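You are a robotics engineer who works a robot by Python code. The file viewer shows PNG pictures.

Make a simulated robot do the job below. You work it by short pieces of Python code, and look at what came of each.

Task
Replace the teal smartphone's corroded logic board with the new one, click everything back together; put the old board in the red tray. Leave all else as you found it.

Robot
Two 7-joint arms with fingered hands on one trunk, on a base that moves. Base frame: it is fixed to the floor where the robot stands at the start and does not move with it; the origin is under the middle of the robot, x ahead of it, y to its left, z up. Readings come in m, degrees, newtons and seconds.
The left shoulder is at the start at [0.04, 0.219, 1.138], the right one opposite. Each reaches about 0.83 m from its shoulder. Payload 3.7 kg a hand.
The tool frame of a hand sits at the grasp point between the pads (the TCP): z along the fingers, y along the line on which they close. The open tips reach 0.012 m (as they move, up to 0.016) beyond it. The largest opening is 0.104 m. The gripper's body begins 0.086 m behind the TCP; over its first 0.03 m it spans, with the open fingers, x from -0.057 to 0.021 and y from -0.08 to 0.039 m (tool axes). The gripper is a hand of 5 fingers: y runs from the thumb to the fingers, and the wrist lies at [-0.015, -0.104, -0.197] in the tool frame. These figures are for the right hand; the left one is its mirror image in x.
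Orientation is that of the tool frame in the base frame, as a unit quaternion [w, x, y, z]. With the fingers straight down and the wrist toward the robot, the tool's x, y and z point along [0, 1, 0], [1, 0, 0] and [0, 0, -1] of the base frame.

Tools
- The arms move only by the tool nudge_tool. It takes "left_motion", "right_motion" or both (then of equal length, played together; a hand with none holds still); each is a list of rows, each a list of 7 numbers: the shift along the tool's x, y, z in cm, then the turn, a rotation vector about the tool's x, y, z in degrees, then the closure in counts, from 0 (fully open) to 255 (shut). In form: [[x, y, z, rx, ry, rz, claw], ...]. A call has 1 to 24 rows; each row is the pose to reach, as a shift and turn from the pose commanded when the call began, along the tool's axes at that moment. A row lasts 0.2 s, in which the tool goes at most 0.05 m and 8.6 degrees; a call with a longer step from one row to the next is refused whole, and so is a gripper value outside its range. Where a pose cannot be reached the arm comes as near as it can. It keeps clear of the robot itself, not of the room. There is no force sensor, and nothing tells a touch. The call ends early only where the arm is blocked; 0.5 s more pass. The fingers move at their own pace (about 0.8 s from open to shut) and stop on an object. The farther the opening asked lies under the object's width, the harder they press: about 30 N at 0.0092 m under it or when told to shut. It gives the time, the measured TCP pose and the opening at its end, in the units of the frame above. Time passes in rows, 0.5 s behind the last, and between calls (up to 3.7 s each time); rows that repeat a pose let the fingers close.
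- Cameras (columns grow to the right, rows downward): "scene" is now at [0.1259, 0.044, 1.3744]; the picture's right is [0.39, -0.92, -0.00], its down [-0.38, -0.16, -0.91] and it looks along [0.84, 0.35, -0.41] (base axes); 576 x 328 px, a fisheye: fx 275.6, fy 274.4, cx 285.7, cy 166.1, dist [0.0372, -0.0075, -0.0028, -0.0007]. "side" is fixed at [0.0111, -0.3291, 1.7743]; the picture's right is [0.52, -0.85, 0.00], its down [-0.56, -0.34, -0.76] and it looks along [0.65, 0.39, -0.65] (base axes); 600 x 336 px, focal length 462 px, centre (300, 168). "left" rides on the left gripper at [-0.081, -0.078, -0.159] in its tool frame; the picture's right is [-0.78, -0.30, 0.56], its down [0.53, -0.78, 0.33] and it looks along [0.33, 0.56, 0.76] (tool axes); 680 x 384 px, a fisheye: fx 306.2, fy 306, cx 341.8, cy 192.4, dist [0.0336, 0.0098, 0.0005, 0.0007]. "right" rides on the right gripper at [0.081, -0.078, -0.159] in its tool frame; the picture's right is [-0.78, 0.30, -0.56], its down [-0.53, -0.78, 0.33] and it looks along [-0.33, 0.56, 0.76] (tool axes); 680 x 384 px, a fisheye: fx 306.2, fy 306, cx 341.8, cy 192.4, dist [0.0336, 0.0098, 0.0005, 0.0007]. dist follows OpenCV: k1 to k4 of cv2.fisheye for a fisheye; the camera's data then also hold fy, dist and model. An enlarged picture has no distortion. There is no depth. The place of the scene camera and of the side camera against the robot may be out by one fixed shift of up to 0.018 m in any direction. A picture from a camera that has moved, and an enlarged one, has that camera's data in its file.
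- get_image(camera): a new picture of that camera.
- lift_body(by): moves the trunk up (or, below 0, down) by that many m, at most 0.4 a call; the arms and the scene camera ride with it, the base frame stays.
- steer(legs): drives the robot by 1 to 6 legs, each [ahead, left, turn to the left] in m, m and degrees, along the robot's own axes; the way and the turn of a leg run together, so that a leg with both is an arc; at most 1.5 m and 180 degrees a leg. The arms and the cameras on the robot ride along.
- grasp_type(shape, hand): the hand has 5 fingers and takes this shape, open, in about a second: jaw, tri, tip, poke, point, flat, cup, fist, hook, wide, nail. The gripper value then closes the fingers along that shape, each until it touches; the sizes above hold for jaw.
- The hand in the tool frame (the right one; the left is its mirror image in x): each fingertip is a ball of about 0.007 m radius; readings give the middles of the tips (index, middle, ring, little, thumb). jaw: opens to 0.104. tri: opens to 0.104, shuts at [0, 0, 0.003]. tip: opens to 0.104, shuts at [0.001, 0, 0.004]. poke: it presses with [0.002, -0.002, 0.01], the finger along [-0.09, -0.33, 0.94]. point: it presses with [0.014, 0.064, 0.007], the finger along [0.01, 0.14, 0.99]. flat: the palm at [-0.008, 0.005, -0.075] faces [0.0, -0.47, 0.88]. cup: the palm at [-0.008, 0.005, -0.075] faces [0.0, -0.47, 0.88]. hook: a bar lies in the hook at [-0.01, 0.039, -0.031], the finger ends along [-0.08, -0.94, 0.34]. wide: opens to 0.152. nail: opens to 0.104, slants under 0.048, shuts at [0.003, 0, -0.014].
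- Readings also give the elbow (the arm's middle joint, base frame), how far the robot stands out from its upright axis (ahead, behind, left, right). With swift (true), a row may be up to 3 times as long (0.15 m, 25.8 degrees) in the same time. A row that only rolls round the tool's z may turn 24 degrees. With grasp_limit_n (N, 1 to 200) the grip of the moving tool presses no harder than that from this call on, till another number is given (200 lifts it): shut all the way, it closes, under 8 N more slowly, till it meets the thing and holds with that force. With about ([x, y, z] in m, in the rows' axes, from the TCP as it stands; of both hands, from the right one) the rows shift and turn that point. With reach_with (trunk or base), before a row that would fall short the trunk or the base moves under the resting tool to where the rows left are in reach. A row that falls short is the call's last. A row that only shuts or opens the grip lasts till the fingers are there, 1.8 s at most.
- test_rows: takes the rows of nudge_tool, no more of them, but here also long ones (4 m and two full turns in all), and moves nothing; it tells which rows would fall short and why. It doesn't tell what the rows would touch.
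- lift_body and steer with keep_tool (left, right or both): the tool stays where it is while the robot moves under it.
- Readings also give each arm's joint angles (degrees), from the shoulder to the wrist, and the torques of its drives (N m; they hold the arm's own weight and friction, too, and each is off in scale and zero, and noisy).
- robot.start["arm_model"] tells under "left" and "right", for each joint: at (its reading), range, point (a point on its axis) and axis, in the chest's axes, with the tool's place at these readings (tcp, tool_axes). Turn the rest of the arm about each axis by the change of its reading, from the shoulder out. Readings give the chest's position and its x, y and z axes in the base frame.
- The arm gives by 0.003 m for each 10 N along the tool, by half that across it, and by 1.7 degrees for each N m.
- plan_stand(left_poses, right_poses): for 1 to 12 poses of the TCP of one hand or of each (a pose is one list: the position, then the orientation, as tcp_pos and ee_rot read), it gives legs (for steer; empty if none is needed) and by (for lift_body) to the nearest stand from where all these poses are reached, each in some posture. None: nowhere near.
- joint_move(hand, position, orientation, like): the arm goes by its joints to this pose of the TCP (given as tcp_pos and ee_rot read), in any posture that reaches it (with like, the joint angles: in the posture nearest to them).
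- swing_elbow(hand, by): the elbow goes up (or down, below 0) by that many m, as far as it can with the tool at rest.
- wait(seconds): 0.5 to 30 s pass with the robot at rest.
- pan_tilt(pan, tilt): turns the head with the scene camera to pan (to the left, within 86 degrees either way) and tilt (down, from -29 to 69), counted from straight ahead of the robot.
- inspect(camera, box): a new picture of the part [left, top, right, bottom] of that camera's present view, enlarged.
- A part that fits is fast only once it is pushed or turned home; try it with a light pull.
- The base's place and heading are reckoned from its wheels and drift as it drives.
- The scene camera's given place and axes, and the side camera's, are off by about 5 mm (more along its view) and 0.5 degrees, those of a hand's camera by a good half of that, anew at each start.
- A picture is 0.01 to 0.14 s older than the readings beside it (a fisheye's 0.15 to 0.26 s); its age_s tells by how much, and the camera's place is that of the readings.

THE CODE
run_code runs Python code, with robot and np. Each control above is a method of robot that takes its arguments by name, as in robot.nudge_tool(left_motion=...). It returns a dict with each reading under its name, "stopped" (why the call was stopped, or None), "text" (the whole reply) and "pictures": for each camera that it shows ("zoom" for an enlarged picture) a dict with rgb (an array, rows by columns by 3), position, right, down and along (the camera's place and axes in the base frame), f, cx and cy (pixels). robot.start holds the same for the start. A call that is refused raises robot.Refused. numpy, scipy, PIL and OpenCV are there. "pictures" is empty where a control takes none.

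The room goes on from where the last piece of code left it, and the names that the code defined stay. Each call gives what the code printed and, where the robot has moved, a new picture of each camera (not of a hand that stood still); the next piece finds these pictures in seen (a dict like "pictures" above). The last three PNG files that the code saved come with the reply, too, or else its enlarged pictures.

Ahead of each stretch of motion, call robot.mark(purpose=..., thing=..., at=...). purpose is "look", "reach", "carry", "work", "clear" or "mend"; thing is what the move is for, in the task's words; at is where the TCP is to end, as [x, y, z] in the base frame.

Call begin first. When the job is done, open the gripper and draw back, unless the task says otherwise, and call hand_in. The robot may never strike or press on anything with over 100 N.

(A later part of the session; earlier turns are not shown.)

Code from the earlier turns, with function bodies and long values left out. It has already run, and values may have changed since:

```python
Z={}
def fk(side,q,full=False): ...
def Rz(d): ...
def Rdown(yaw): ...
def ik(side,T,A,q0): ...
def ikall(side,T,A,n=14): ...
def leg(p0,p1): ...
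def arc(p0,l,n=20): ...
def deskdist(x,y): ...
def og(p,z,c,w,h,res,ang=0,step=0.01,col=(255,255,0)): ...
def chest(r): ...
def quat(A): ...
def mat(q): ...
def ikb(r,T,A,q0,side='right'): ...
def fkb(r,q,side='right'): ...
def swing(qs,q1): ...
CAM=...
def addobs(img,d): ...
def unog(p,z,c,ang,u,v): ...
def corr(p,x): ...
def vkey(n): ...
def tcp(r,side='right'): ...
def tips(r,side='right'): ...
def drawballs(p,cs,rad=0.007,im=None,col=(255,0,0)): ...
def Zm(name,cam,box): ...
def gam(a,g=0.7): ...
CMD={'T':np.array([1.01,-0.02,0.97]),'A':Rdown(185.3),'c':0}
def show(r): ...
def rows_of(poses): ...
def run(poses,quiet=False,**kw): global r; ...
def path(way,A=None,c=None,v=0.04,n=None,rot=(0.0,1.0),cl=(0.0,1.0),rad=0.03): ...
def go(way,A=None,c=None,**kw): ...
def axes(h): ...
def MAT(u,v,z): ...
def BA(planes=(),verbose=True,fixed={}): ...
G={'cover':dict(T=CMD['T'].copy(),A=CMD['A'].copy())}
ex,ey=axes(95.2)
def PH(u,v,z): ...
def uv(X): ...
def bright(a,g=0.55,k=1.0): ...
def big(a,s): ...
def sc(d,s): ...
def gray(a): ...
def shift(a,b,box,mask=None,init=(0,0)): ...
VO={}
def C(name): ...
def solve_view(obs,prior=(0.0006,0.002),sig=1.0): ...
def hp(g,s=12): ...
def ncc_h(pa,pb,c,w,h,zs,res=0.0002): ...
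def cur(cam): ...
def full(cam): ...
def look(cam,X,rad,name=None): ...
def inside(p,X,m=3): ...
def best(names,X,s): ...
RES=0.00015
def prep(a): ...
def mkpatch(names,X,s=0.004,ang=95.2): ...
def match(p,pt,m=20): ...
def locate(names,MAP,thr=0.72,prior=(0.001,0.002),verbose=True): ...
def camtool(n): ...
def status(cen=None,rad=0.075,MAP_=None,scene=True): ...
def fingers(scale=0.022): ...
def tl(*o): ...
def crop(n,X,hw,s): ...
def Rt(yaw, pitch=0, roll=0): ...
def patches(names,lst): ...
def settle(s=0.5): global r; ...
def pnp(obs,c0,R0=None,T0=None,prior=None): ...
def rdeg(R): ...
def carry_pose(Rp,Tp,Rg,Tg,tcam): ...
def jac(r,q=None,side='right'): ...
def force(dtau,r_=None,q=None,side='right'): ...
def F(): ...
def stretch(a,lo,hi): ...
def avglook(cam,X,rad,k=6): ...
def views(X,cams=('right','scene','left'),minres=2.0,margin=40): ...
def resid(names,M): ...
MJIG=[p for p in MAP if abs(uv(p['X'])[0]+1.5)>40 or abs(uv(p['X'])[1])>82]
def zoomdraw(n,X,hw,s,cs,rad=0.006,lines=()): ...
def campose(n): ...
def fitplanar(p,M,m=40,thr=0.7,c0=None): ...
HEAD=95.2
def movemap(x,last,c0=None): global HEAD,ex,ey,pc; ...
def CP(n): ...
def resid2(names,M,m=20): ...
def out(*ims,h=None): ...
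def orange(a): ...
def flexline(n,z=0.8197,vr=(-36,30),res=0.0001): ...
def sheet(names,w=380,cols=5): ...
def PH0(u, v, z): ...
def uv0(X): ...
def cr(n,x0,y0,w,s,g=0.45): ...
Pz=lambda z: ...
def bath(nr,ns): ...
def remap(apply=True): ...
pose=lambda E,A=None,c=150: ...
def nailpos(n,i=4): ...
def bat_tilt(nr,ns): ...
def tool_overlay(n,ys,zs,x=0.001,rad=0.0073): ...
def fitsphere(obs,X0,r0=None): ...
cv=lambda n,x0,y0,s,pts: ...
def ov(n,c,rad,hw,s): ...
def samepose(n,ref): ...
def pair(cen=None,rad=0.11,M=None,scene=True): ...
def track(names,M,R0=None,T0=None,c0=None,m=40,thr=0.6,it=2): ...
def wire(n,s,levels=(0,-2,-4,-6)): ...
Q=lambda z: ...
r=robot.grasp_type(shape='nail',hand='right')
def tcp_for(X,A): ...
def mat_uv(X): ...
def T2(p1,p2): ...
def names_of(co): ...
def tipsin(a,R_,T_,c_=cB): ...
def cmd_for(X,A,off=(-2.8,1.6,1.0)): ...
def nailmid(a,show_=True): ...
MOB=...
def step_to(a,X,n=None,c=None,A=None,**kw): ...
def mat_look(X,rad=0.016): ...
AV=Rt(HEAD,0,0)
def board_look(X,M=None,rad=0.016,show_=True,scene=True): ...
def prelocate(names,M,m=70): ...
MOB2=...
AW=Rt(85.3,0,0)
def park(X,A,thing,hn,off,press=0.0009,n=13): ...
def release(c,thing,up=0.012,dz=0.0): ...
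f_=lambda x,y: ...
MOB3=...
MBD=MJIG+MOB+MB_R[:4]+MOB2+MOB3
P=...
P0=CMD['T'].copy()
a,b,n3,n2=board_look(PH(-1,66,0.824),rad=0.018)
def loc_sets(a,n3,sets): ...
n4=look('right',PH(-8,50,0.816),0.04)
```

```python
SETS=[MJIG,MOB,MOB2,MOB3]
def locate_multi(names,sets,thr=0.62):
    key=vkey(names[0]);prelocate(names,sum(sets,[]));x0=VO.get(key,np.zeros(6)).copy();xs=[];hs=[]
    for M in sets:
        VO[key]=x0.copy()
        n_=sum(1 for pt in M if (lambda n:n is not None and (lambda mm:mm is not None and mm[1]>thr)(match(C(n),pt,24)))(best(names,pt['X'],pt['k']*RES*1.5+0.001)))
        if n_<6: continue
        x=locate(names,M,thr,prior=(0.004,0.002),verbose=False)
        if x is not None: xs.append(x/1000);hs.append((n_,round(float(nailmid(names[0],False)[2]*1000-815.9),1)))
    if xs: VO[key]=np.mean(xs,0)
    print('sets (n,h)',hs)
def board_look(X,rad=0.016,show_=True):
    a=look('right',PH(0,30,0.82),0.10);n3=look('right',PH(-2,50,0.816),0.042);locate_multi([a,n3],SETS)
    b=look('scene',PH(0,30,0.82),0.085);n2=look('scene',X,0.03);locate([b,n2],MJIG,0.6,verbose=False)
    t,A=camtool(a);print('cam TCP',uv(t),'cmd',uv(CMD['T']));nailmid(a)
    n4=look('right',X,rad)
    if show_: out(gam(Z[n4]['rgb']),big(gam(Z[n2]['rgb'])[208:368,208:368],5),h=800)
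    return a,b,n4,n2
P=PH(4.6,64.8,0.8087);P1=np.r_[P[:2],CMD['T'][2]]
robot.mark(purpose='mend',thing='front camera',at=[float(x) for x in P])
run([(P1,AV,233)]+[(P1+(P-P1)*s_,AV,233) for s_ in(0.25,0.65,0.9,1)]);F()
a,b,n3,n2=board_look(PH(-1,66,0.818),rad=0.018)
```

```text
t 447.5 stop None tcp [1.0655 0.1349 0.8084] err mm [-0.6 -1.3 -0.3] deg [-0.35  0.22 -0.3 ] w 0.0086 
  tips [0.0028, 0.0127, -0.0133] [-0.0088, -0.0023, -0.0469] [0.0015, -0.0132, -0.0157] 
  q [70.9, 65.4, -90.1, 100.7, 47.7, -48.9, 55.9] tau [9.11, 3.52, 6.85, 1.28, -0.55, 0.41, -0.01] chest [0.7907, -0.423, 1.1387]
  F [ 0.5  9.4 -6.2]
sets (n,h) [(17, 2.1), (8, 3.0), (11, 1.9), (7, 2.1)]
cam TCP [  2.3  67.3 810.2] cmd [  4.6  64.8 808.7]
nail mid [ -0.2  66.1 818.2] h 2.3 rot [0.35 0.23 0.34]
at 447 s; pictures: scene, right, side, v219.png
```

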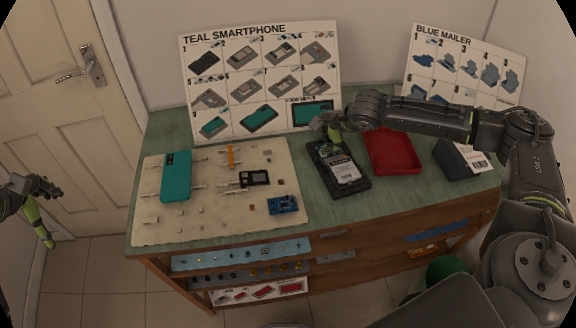

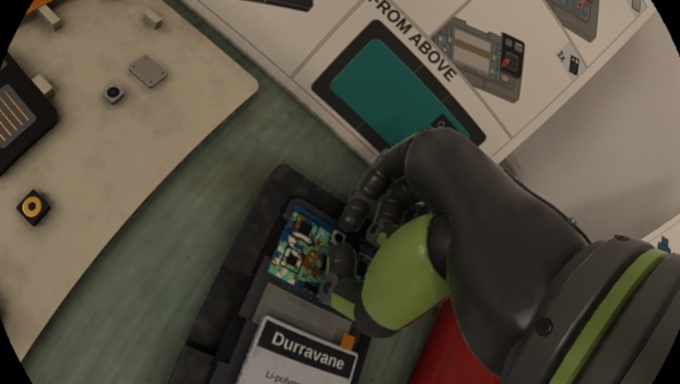

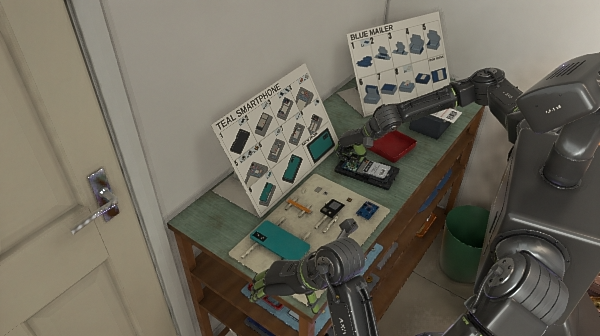

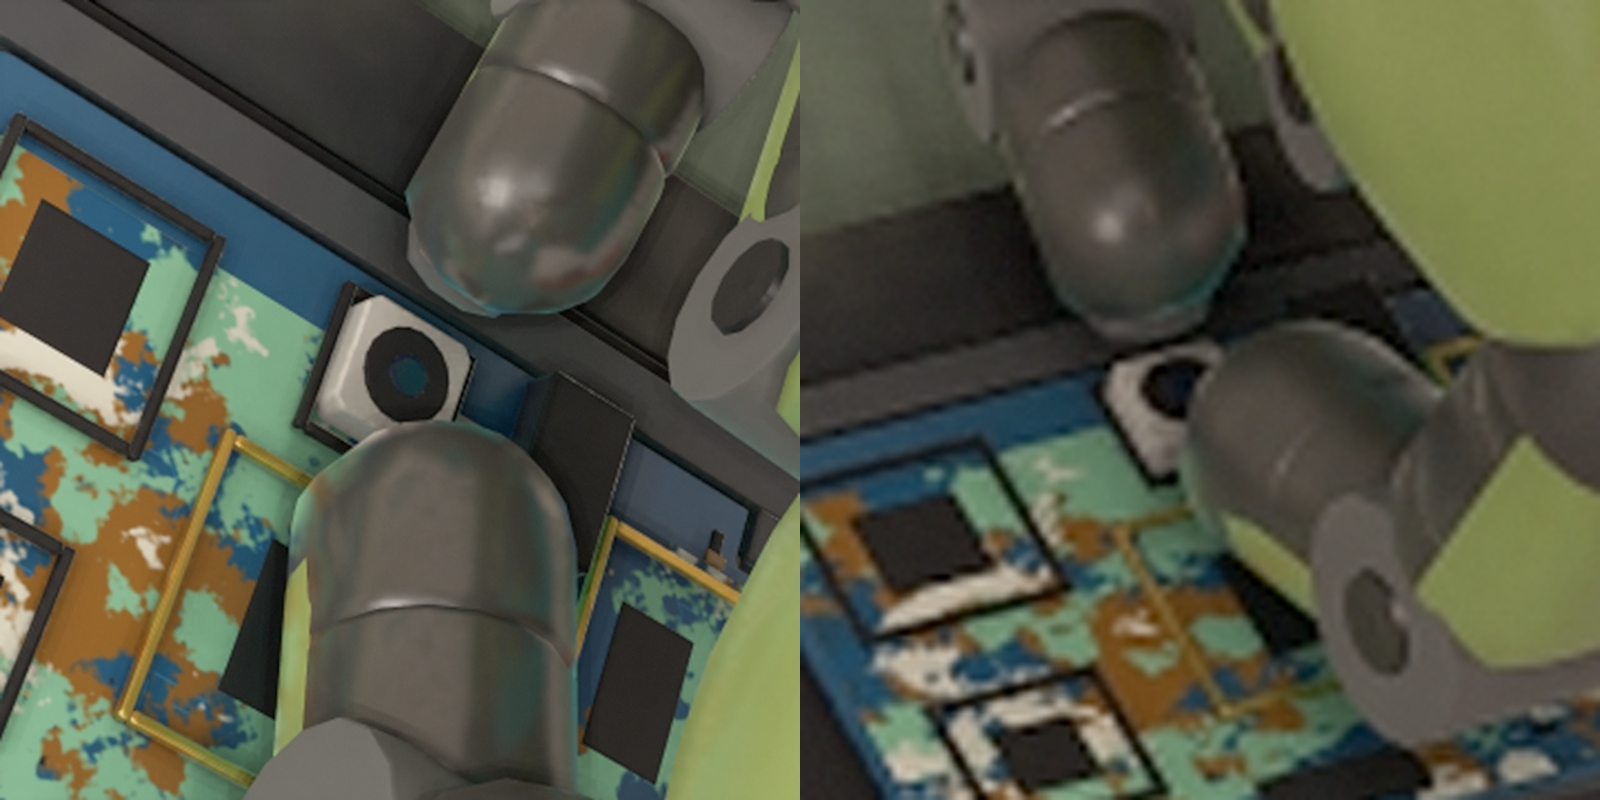

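```python
P=CMD['T']+ey*0.0005+[0,0,-0.0009]
robot.mark(purpose='reach',thing='front camera',at=[float(x) for x in P])
run([(P,AV,233),(P,AV,233),(P,AV,252)],grasp_limit_n=3);F()
a,b,n3,n2=board_look(PH(-1,66,0.818),rad=0.018)
```

```text
t 448.8 stop None tcp [1.0649 0.1368 0.8072] err mm [-1.2  0.1 -0.6] deg [-0.35  0.22 -0.3 ] w 0.0051 
  tips [0.0039, 0.0084, -0.014] [-0.0087, -0.0032, -0.0497] [0.0032, -0.0108, -0.0146] 
  q [70.8, 65.2, -90.1, 100.3, 47.8, -48.8, 55.8] tau [8.24, 4.33, 6.08, 2.15, -0.25, 0.16, -0.02] chest [0.7908, -0.4228, 1.1387]
  F [ 0.5  6.5 -5.9]
sets (n,h) [(18, 0.4), (10, 0.9), (12, 0.7), (6, 0.4)]
cam TCP [  2.4  68.2 808.5] cmd [  4.6  65.3 807.8]
nail mid [ -0.1  66.9 816.5] h 0.6 rot [0.37 0.18 0.34]
at 449 s; pictures: scene, right, side, v220.png
```

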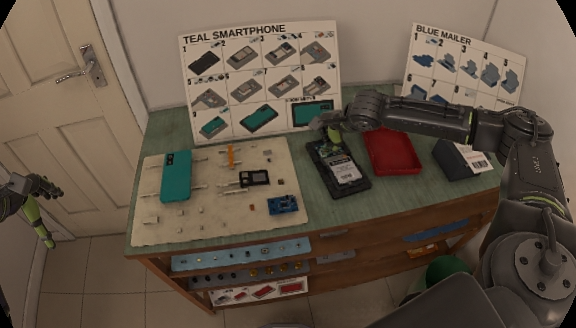

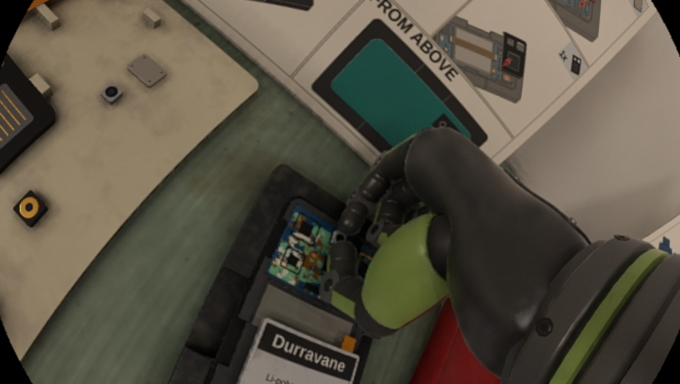

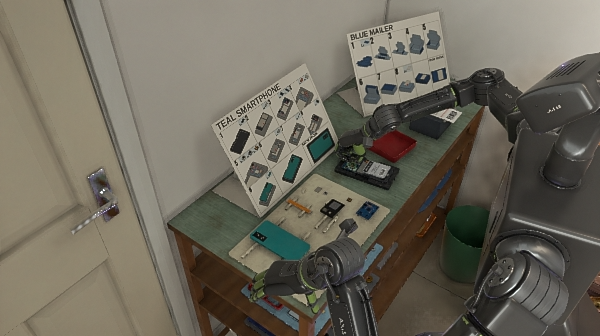

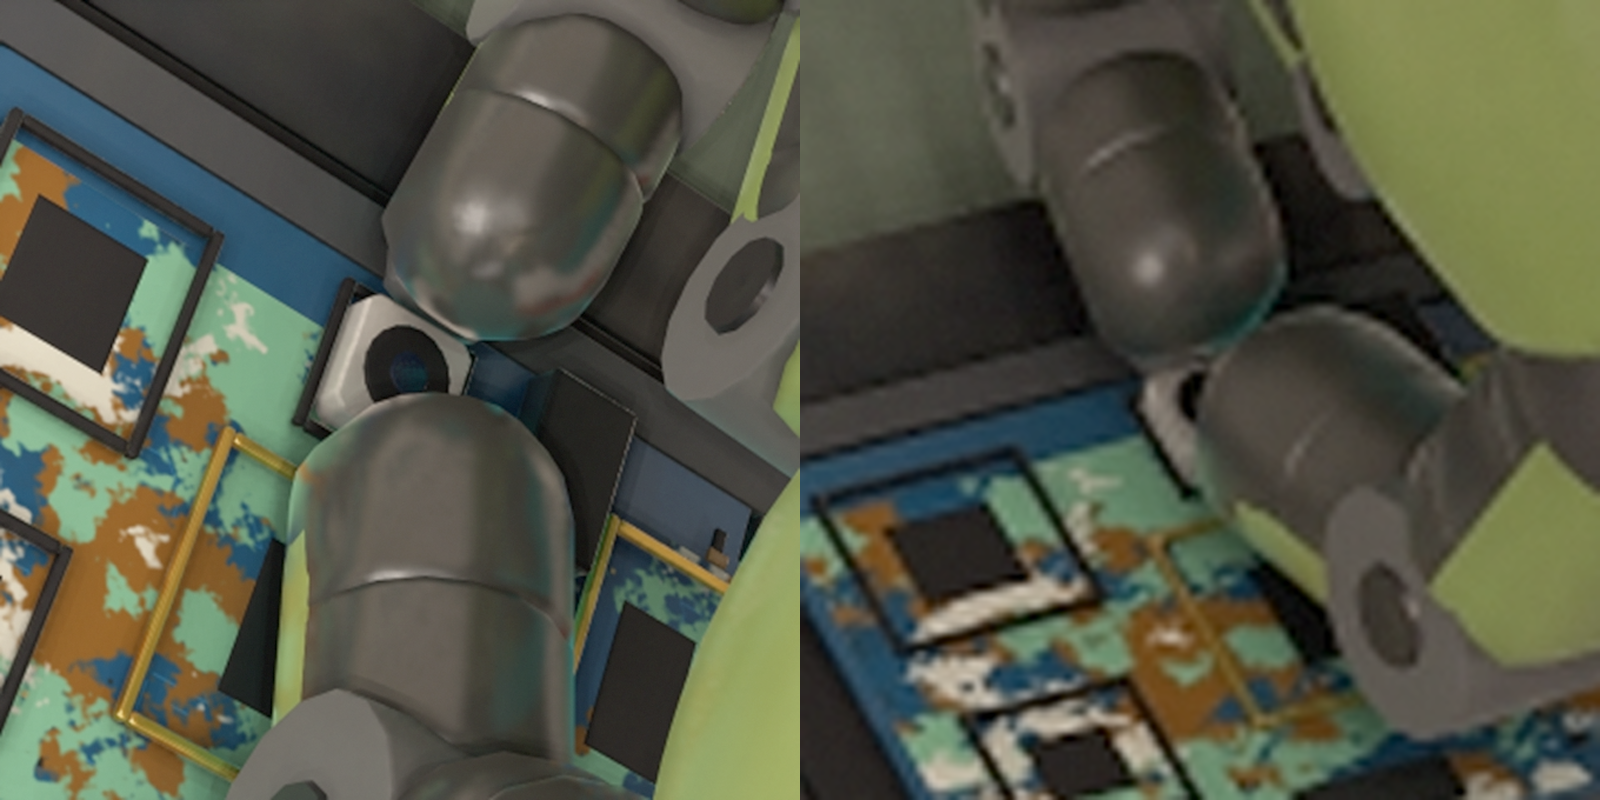

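```python
G['front']=dict(T=CMD['T'].copy(),A=AV.copy(),cam=camtool(a),img=(n3,n2))
P=CMD['T']+[0,0,0.012]
robot.mark(purpose='work',thing='front camera',at=[float(x) for x in P])
go([P],n=7);F()
a,b,n3,n2=board_look(PH(-1,66,0.825),rad=0.018)
```

```text
t 450.3 stop None tcp [1.0651 0.1364 0.8186] err mm [-1.  -0.3 -1.2] deg [-0.35  0.22 -0.3 ] w 0.0039 
  tips [0.0039, 0.0084, -0.014] [-0.0092, -0.0027, -0.0528] [0.0015, -0.0108, -0.0158] 
  q [71.9, 65.7, -89.5, 101.3, 49.1, -50.2, 54.9] tau [9.79, 4.21, 7.19, 1.41, -0.51, 0.35, -0.03] chest [0.7907, -0.423, 1.1387]
  F [ 1.   7.6 -3.7]
sets (n,h) [(18, 9.1), (10, 9.3), (10, 9.1), (8, 8.8)]
cam TCP [  1.9  68.7 816.9] cmd [  4.6  65.3 819.8]
nail mid [ -0.5  67.4 824.9] h 9.0 rot [0.33 0.3  0.26]
at 450 s; pictures: scene, right, side, v221.png
```

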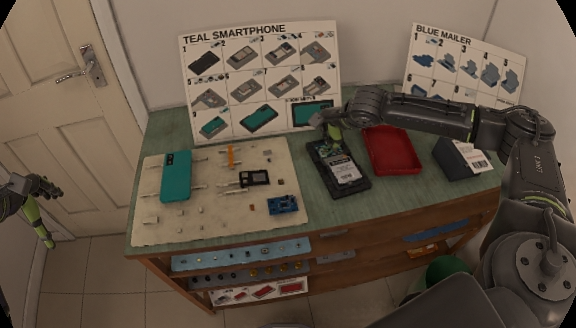

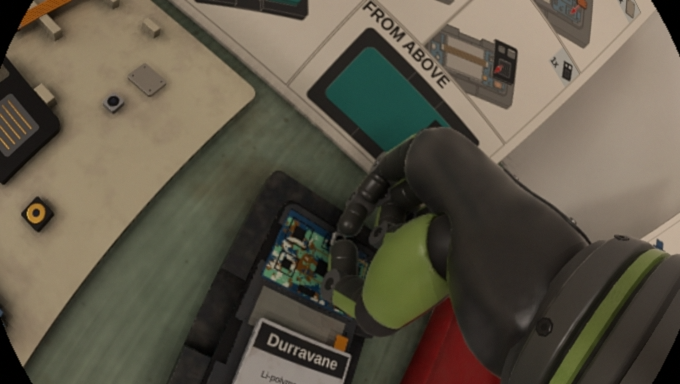

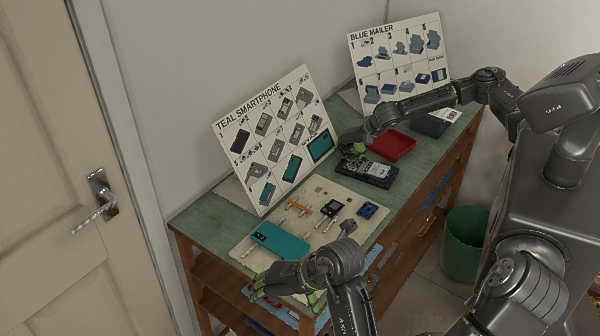

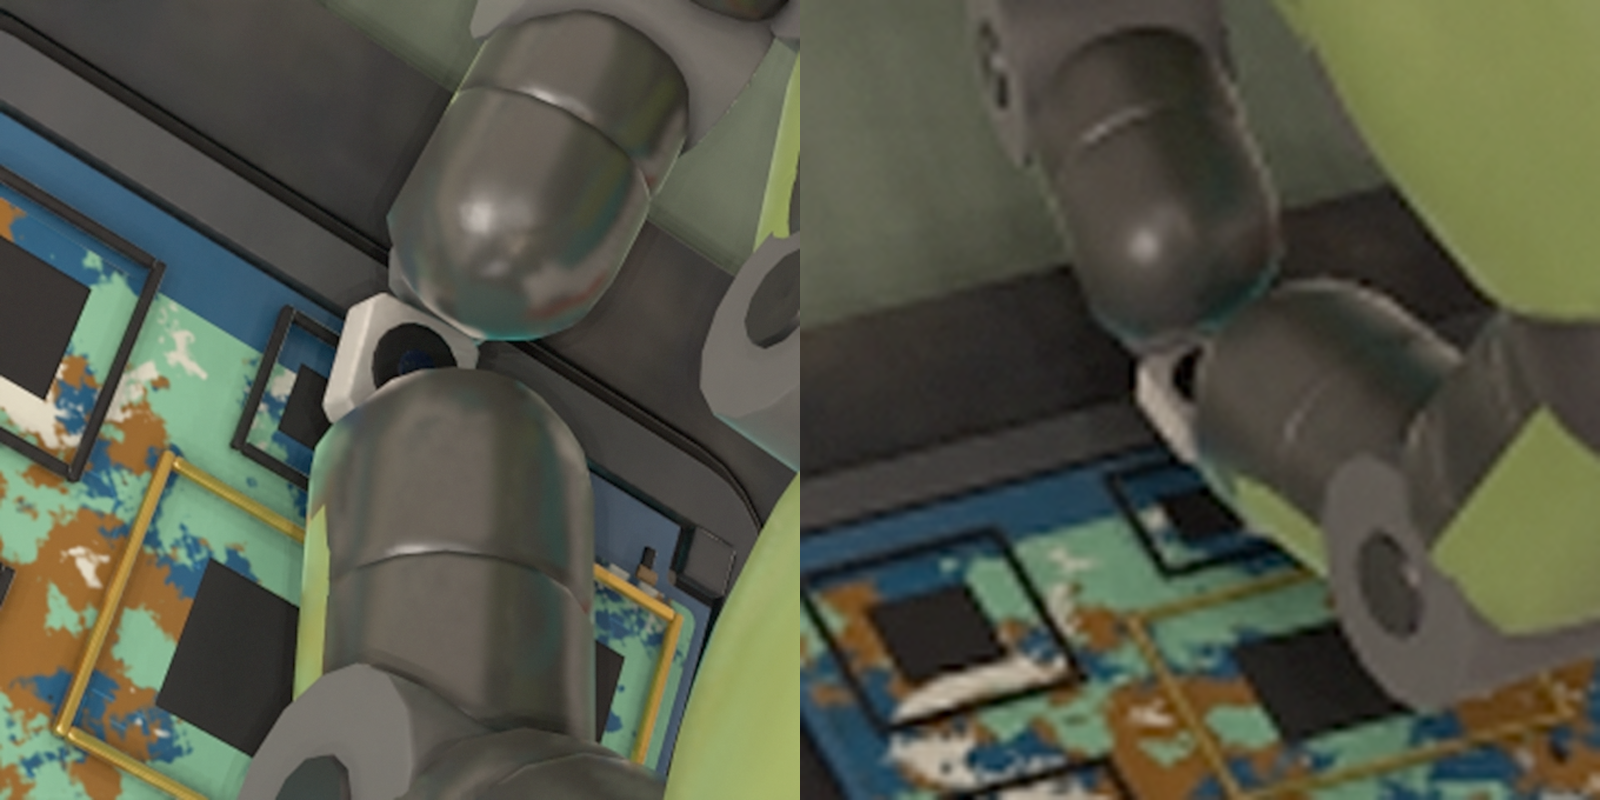

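```python
G['front2']=dict(T=CMD['T'].copy(),A=AV.copy(),cam=camtool(a),img=(n3,n2))
X=MAT(168,35,0.8045)
park(X,AW,'front camera',0.0006,(-2,2.8,0.0),n=11,press=0.0)
n5,n3,n2=mat_look(X+[0,0,0.002],0.018)
```

```text
t 453.3 stop None tcp [0.9285 0.1033 0.7969] err mm [-1.6 -1.2 -0.2] deg [-0.34  0.13 -0.  ] w 0.0042 
  tips [0.0039, 0.0084, -0.014] [-0.0092, -0.0027, -0.0528] [0.0015, -0.0108, -0.0158] 
  q [70.5, 47.5, -91.8, 108.4, 34.9, -71.7, 83.9] tau [9.92, 3.09, 6.15, 2.2, -0.64, -0.06, -0.03] chest [0.7904, -0.4236, 1.1354]
  F [ 0.8  5.6 -2.4]
at 453 s; pictures: scene, right, side, v222.png
```

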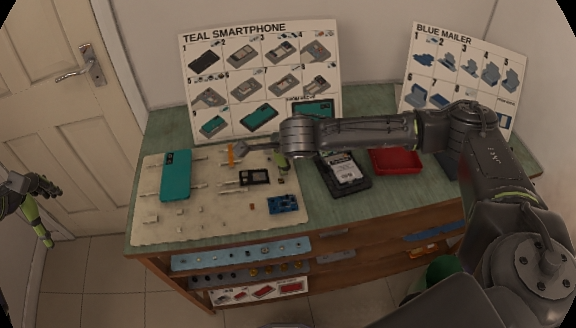

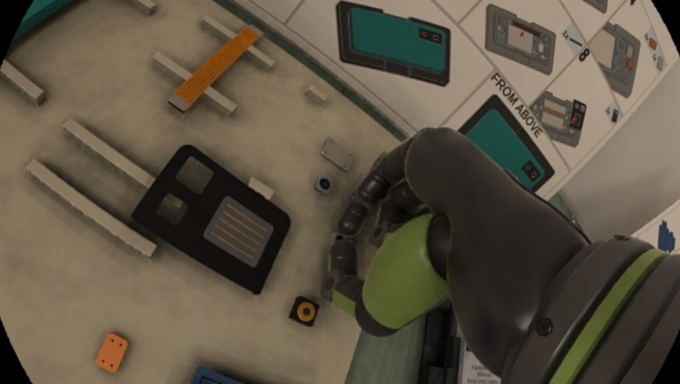

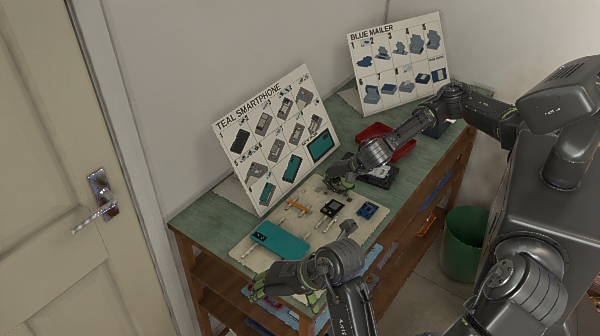

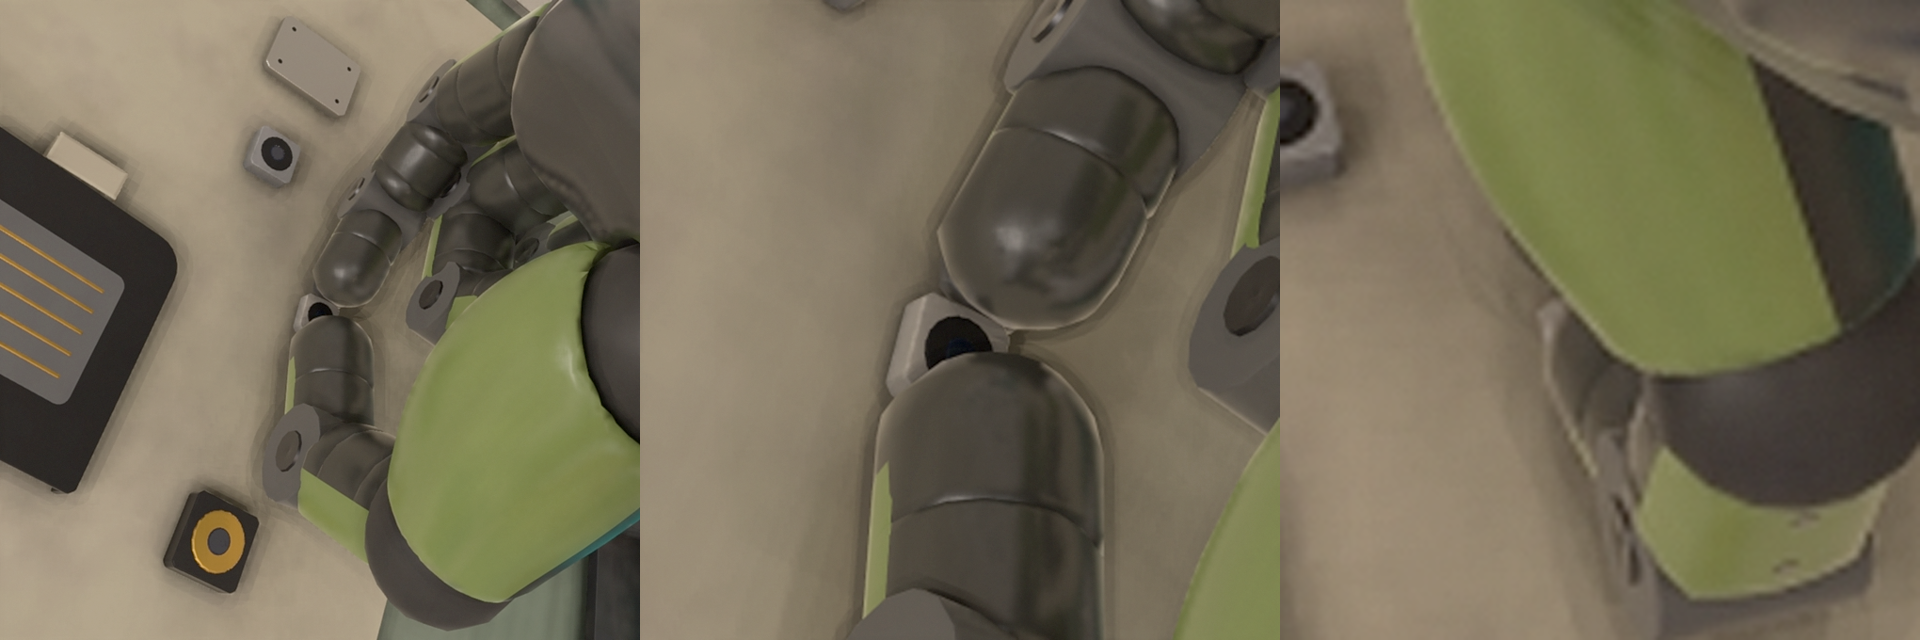

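```python
cands=[n for n in Z if CAM.get(n)=='right' and n[1:].isdigit() and int(n[1:])>600 and vkey(n) in VO]
def score(n,X):
    p=C(n);cs_=np.array([X+[a_*0.008,b_*0.014,0] for a_ in(-1,1) for b_ in(-1,1)])
    return p['f']/np.linalg.norm(p['position']-X) if inside(p,cs_) else 0
XL=PH(-35,48,0.814);XR=PH(32,48,0.814)
L=sorted([n for n in cands if (C(n)['position']-XL)@ex<-0.03],key=lambda n:-score(n,XL))[:3]
Rr=sorted([n for n in cands if (C(n)['position']-XR)@ex>0.015],key=lambda n:-score(n,XR))[:3]
print(L,Rr,[uv(C(n)['position']) for n in L+Rr])
out(*[gam(og(C(n),0.8159,XL,0.024,0.036,0.00004,HEAD,0.005)) for n in L])
out(*[gam(og(C(n),0.8159,XR,0.024,0.036,0.00004,HEAD,0.005)) for n in Rr[:2]]+[gam(og(CP('z273'),0.8159,XR,0.024,0.036,0.00004,HEAD,0.005))]);print(uv(CP('z273')['position']))
```

```text
['z841', 'z848', 'z855'] ['z671', 'z660', 'z654'] [array([-97. , -12. , 978.5]), array([-97.7, -14.2, 965.6]), array([-98.6, -12.5, 975.8]), array([120.9,  26.2, 969.5]), array([120.8,  25.4, 970.1]), array([104.5,  42.7, 984.7])]
[ 73.7 -87.8 987.4]
at 453 s; pictures: v223.png, v224.png
```

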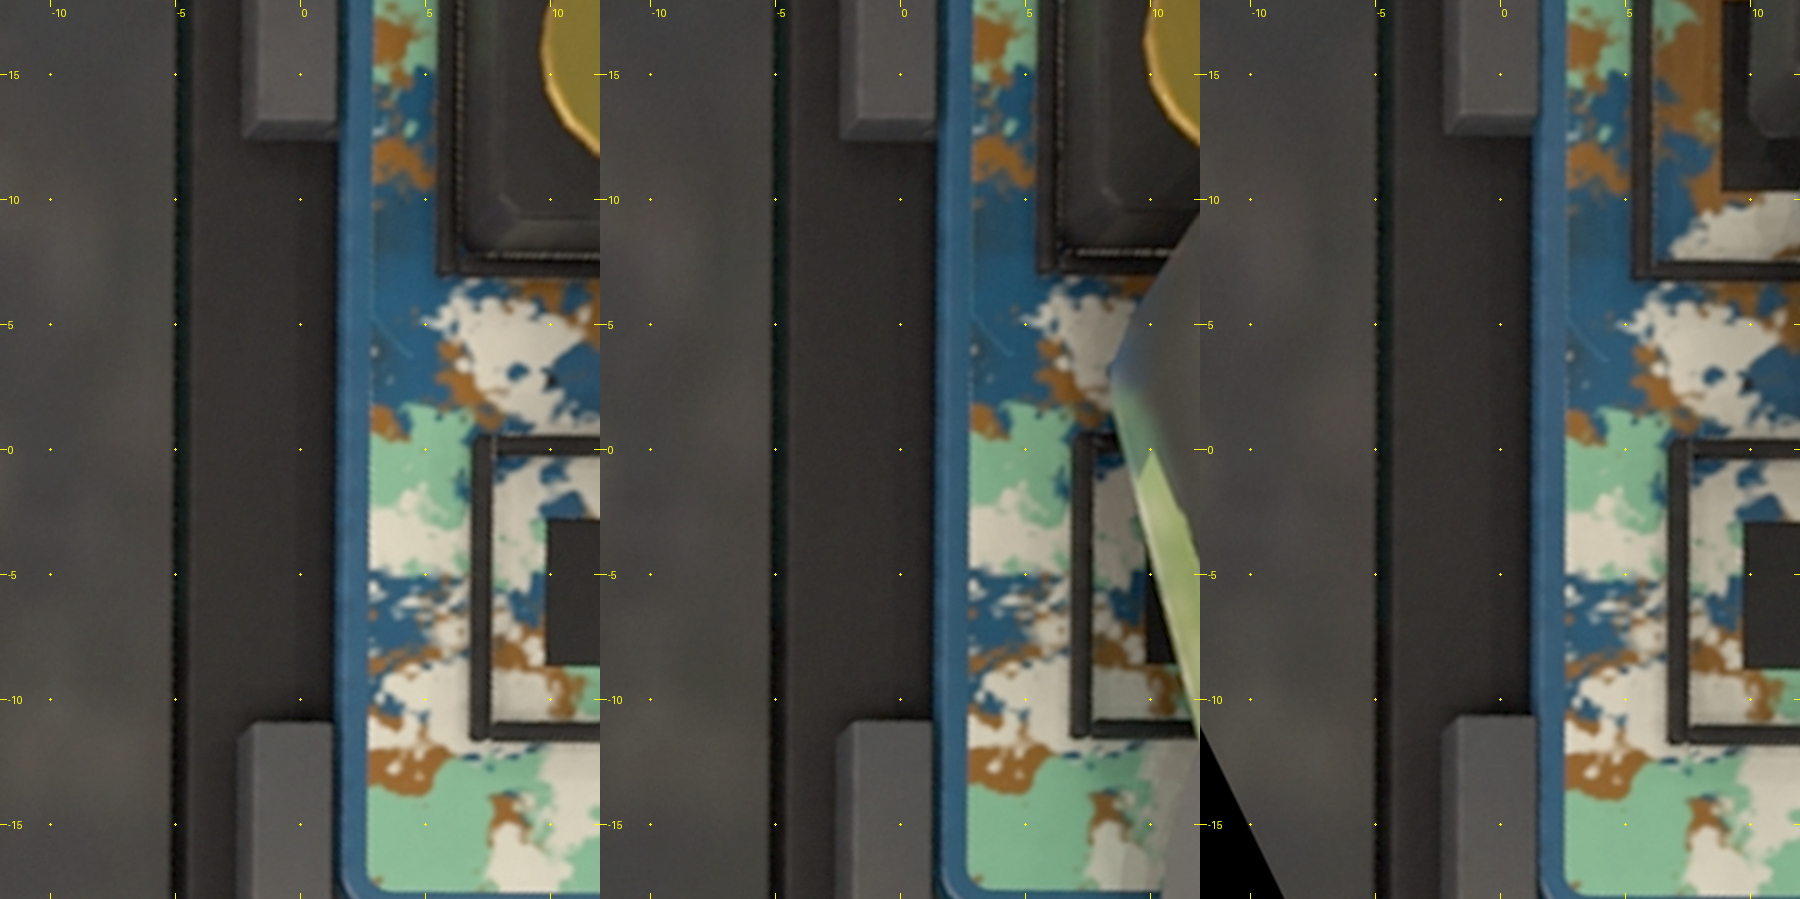

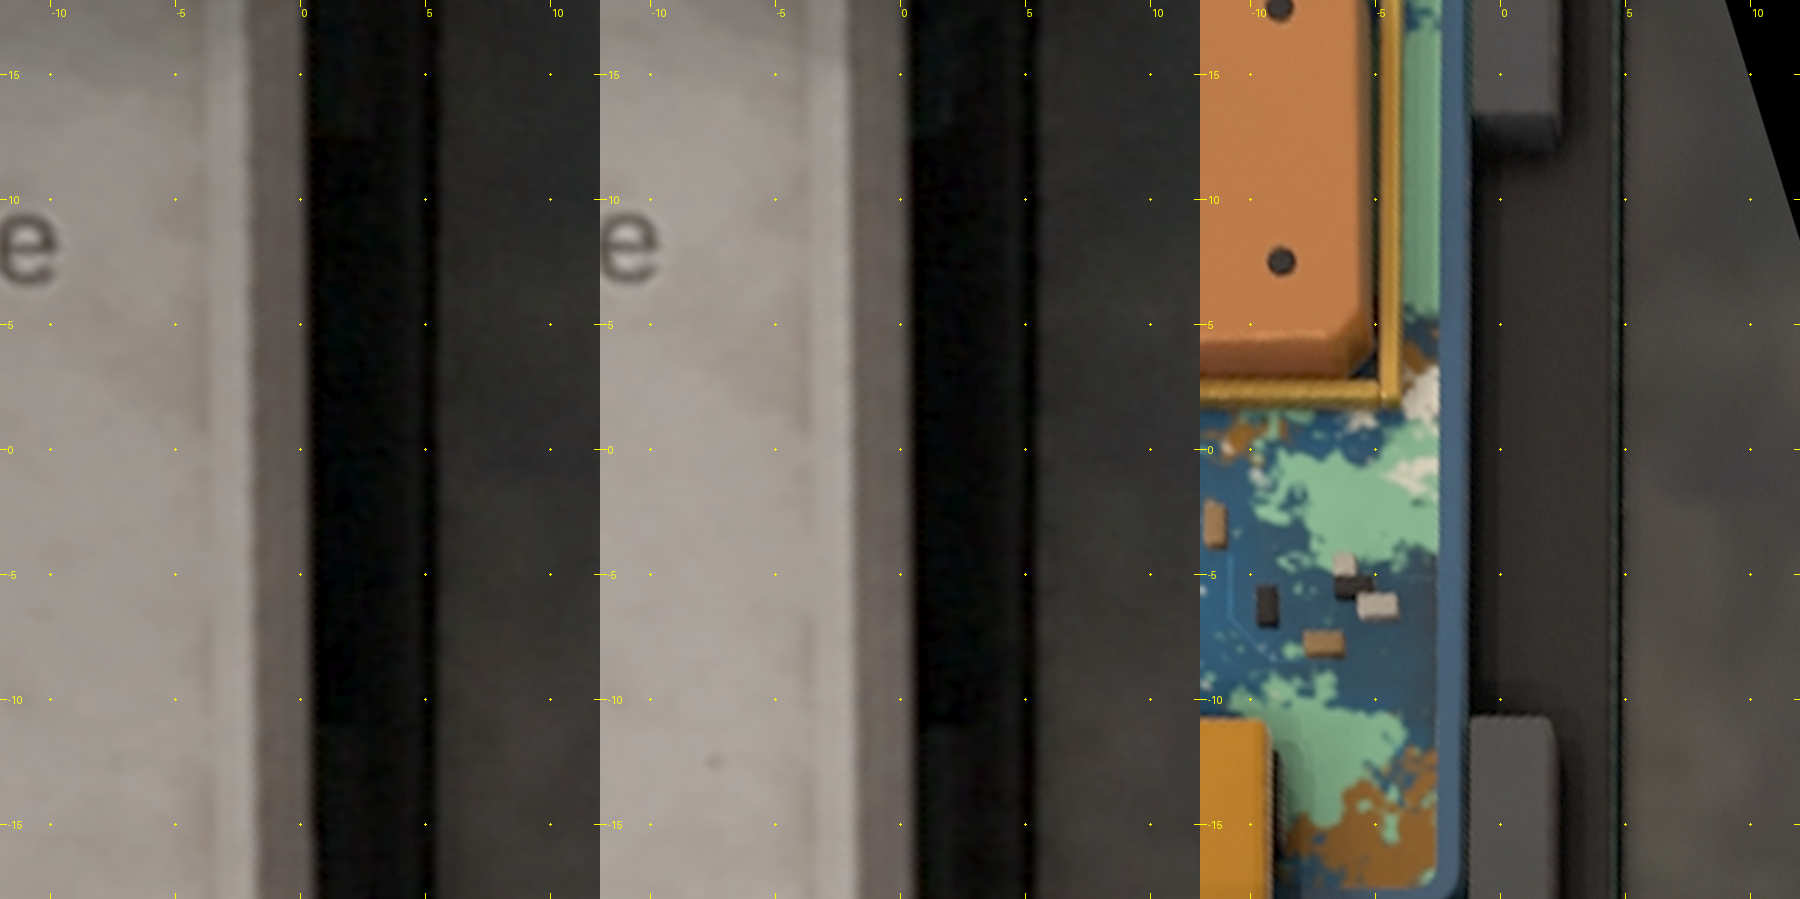

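```python
TR=np.array([1.24,0.07,0.81])
ns=[n for n in Z if CAM.get(n)=='scene' and n[1:].isdigit() and int(n[1:])>900 and inside(C(n),np.array([TR]))]
n1=look('side',TR,0.13);n2=look('scene',TR,0.14)
print(ns[-3:])
out(gam(Z[n1]['rgb']),gam(Z[n2]['rgb']),h=700)
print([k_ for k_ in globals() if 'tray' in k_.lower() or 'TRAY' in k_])
```

```text
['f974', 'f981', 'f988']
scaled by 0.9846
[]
at 453 s; pictures: v225.png
```

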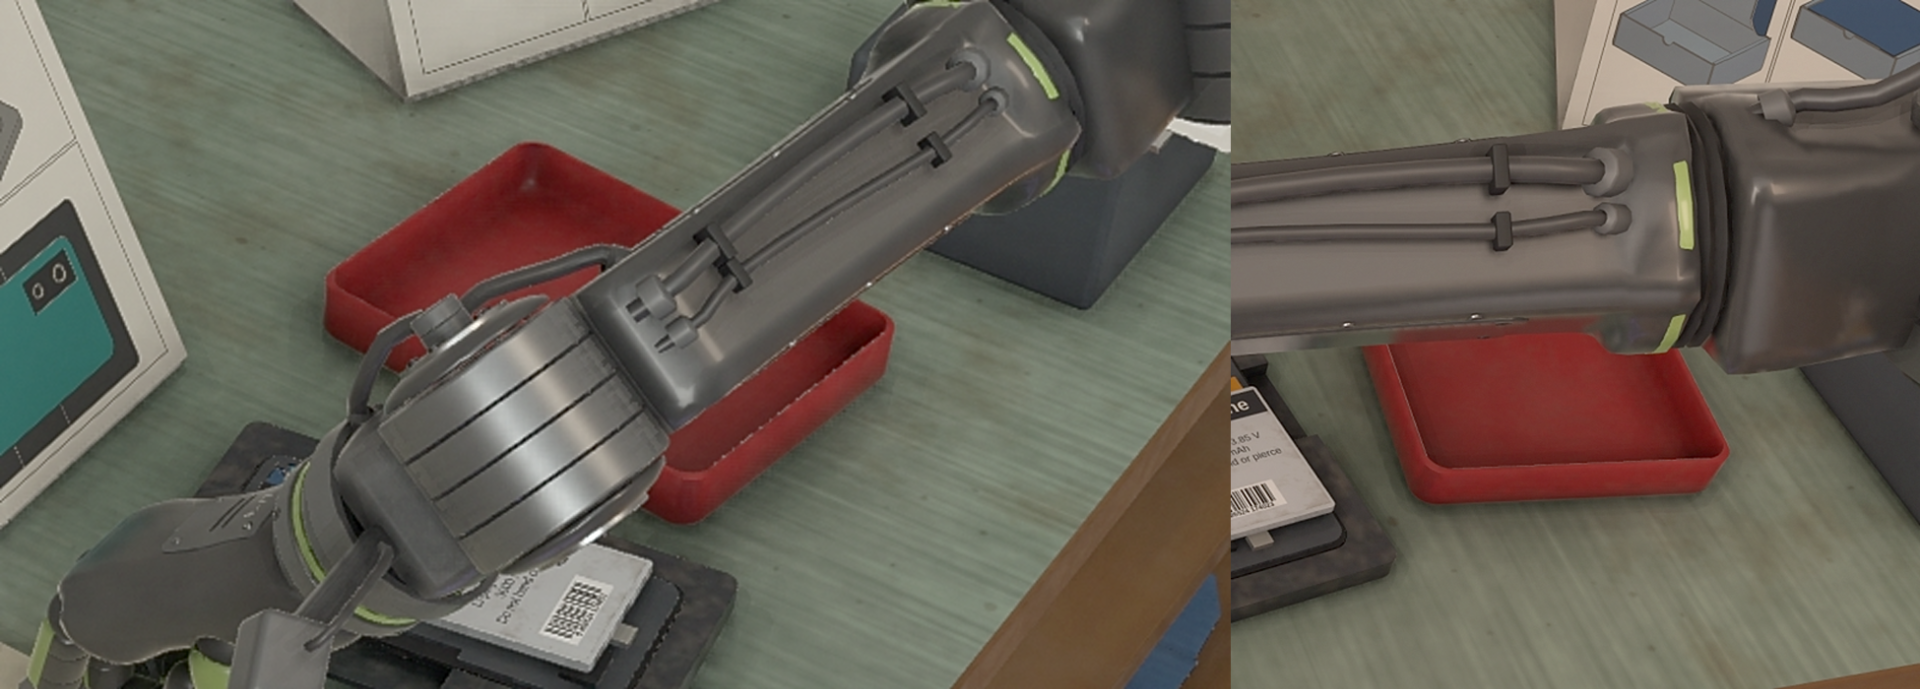

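```python
P=CMD['T']+[0,0,-0.0014]
robot.mark(purpose='carry',thing='front camera',at=[float(x) for x in P])
run([(P,AW,252),(P,AW,252)],quiet=True)
G['front_rest']=dict(T=CMD['T'].copy(),A=AW.copy(),img=(n5,n3))
release(232,'front camera',dz=0.0)
AB=Rt(HEAD+90,0,0);P=PH(0.7,53.4,0.8235)
robot.mark(purpose='reach',thing='old logic board',at=[float(x) for x in P])
go([CMD['T']+[0,0,0.03],P+[0,0,0.022],P],AB,112,n=20,rot=(0.0,0.93),cl=(0.3,0.8),rad=0.02);F()
a,b,n3,n2=board_look(PH(-1,51,0.816),rad=0.05)
t,A=camtool(a);tp=np.array(r['right_fingertips']);print('tips',uv(t+A@tp[0]),uv(t+A@tp[4]))
nt=look('scene',TR,0.14);nr=look('right',PH(130,10,0.81),0.12);n6=look('scene',MAT(150,30,0.806),0.07)
out(gam(Z[nt]['rgb']),gam(Z[nr]['rgb']),gam(Z[n6]['rgb']),h=640)
```

```text
t 460.0 stop None tcp [1.0617 0.1247 0.8235] err mm [-1.1  0.1  0. ] deg [-0.17  0.16 -0.37] w 0.058 
  tips [-0.0001, 0.0354, -0.0053] [-0.0091, -0.0045, -0.0471] [-0.0004, -0.0368, -0.0066] 
  q [73.1, 53.8, -84.3, 62.8, 122.8, -73.2, -87.0] tau [11.83, 3.29, 6.45, 0.93, 0.48, 0.06, 0.0] chest [0.7906, -0.4227, 1.1396]
  F [0.1 0.2 0.6]
sets (n,h) [(32, 17.2), (11, 17.4), (9, 17.5), (12, 16.8)]
cam TCP [ -2.1  55.6 825.1] cmd [  0.7  53.4 823.5]
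nail mid [ -0.8  53.1 833.1] h 17.2 rot [-0.03  0.2   0.23]
tips [-37.5  55.9 830.4] [ 34.7  55.9 831.7]
at 460 s; pictures: scene, right, side, v226.png, v227.png
```

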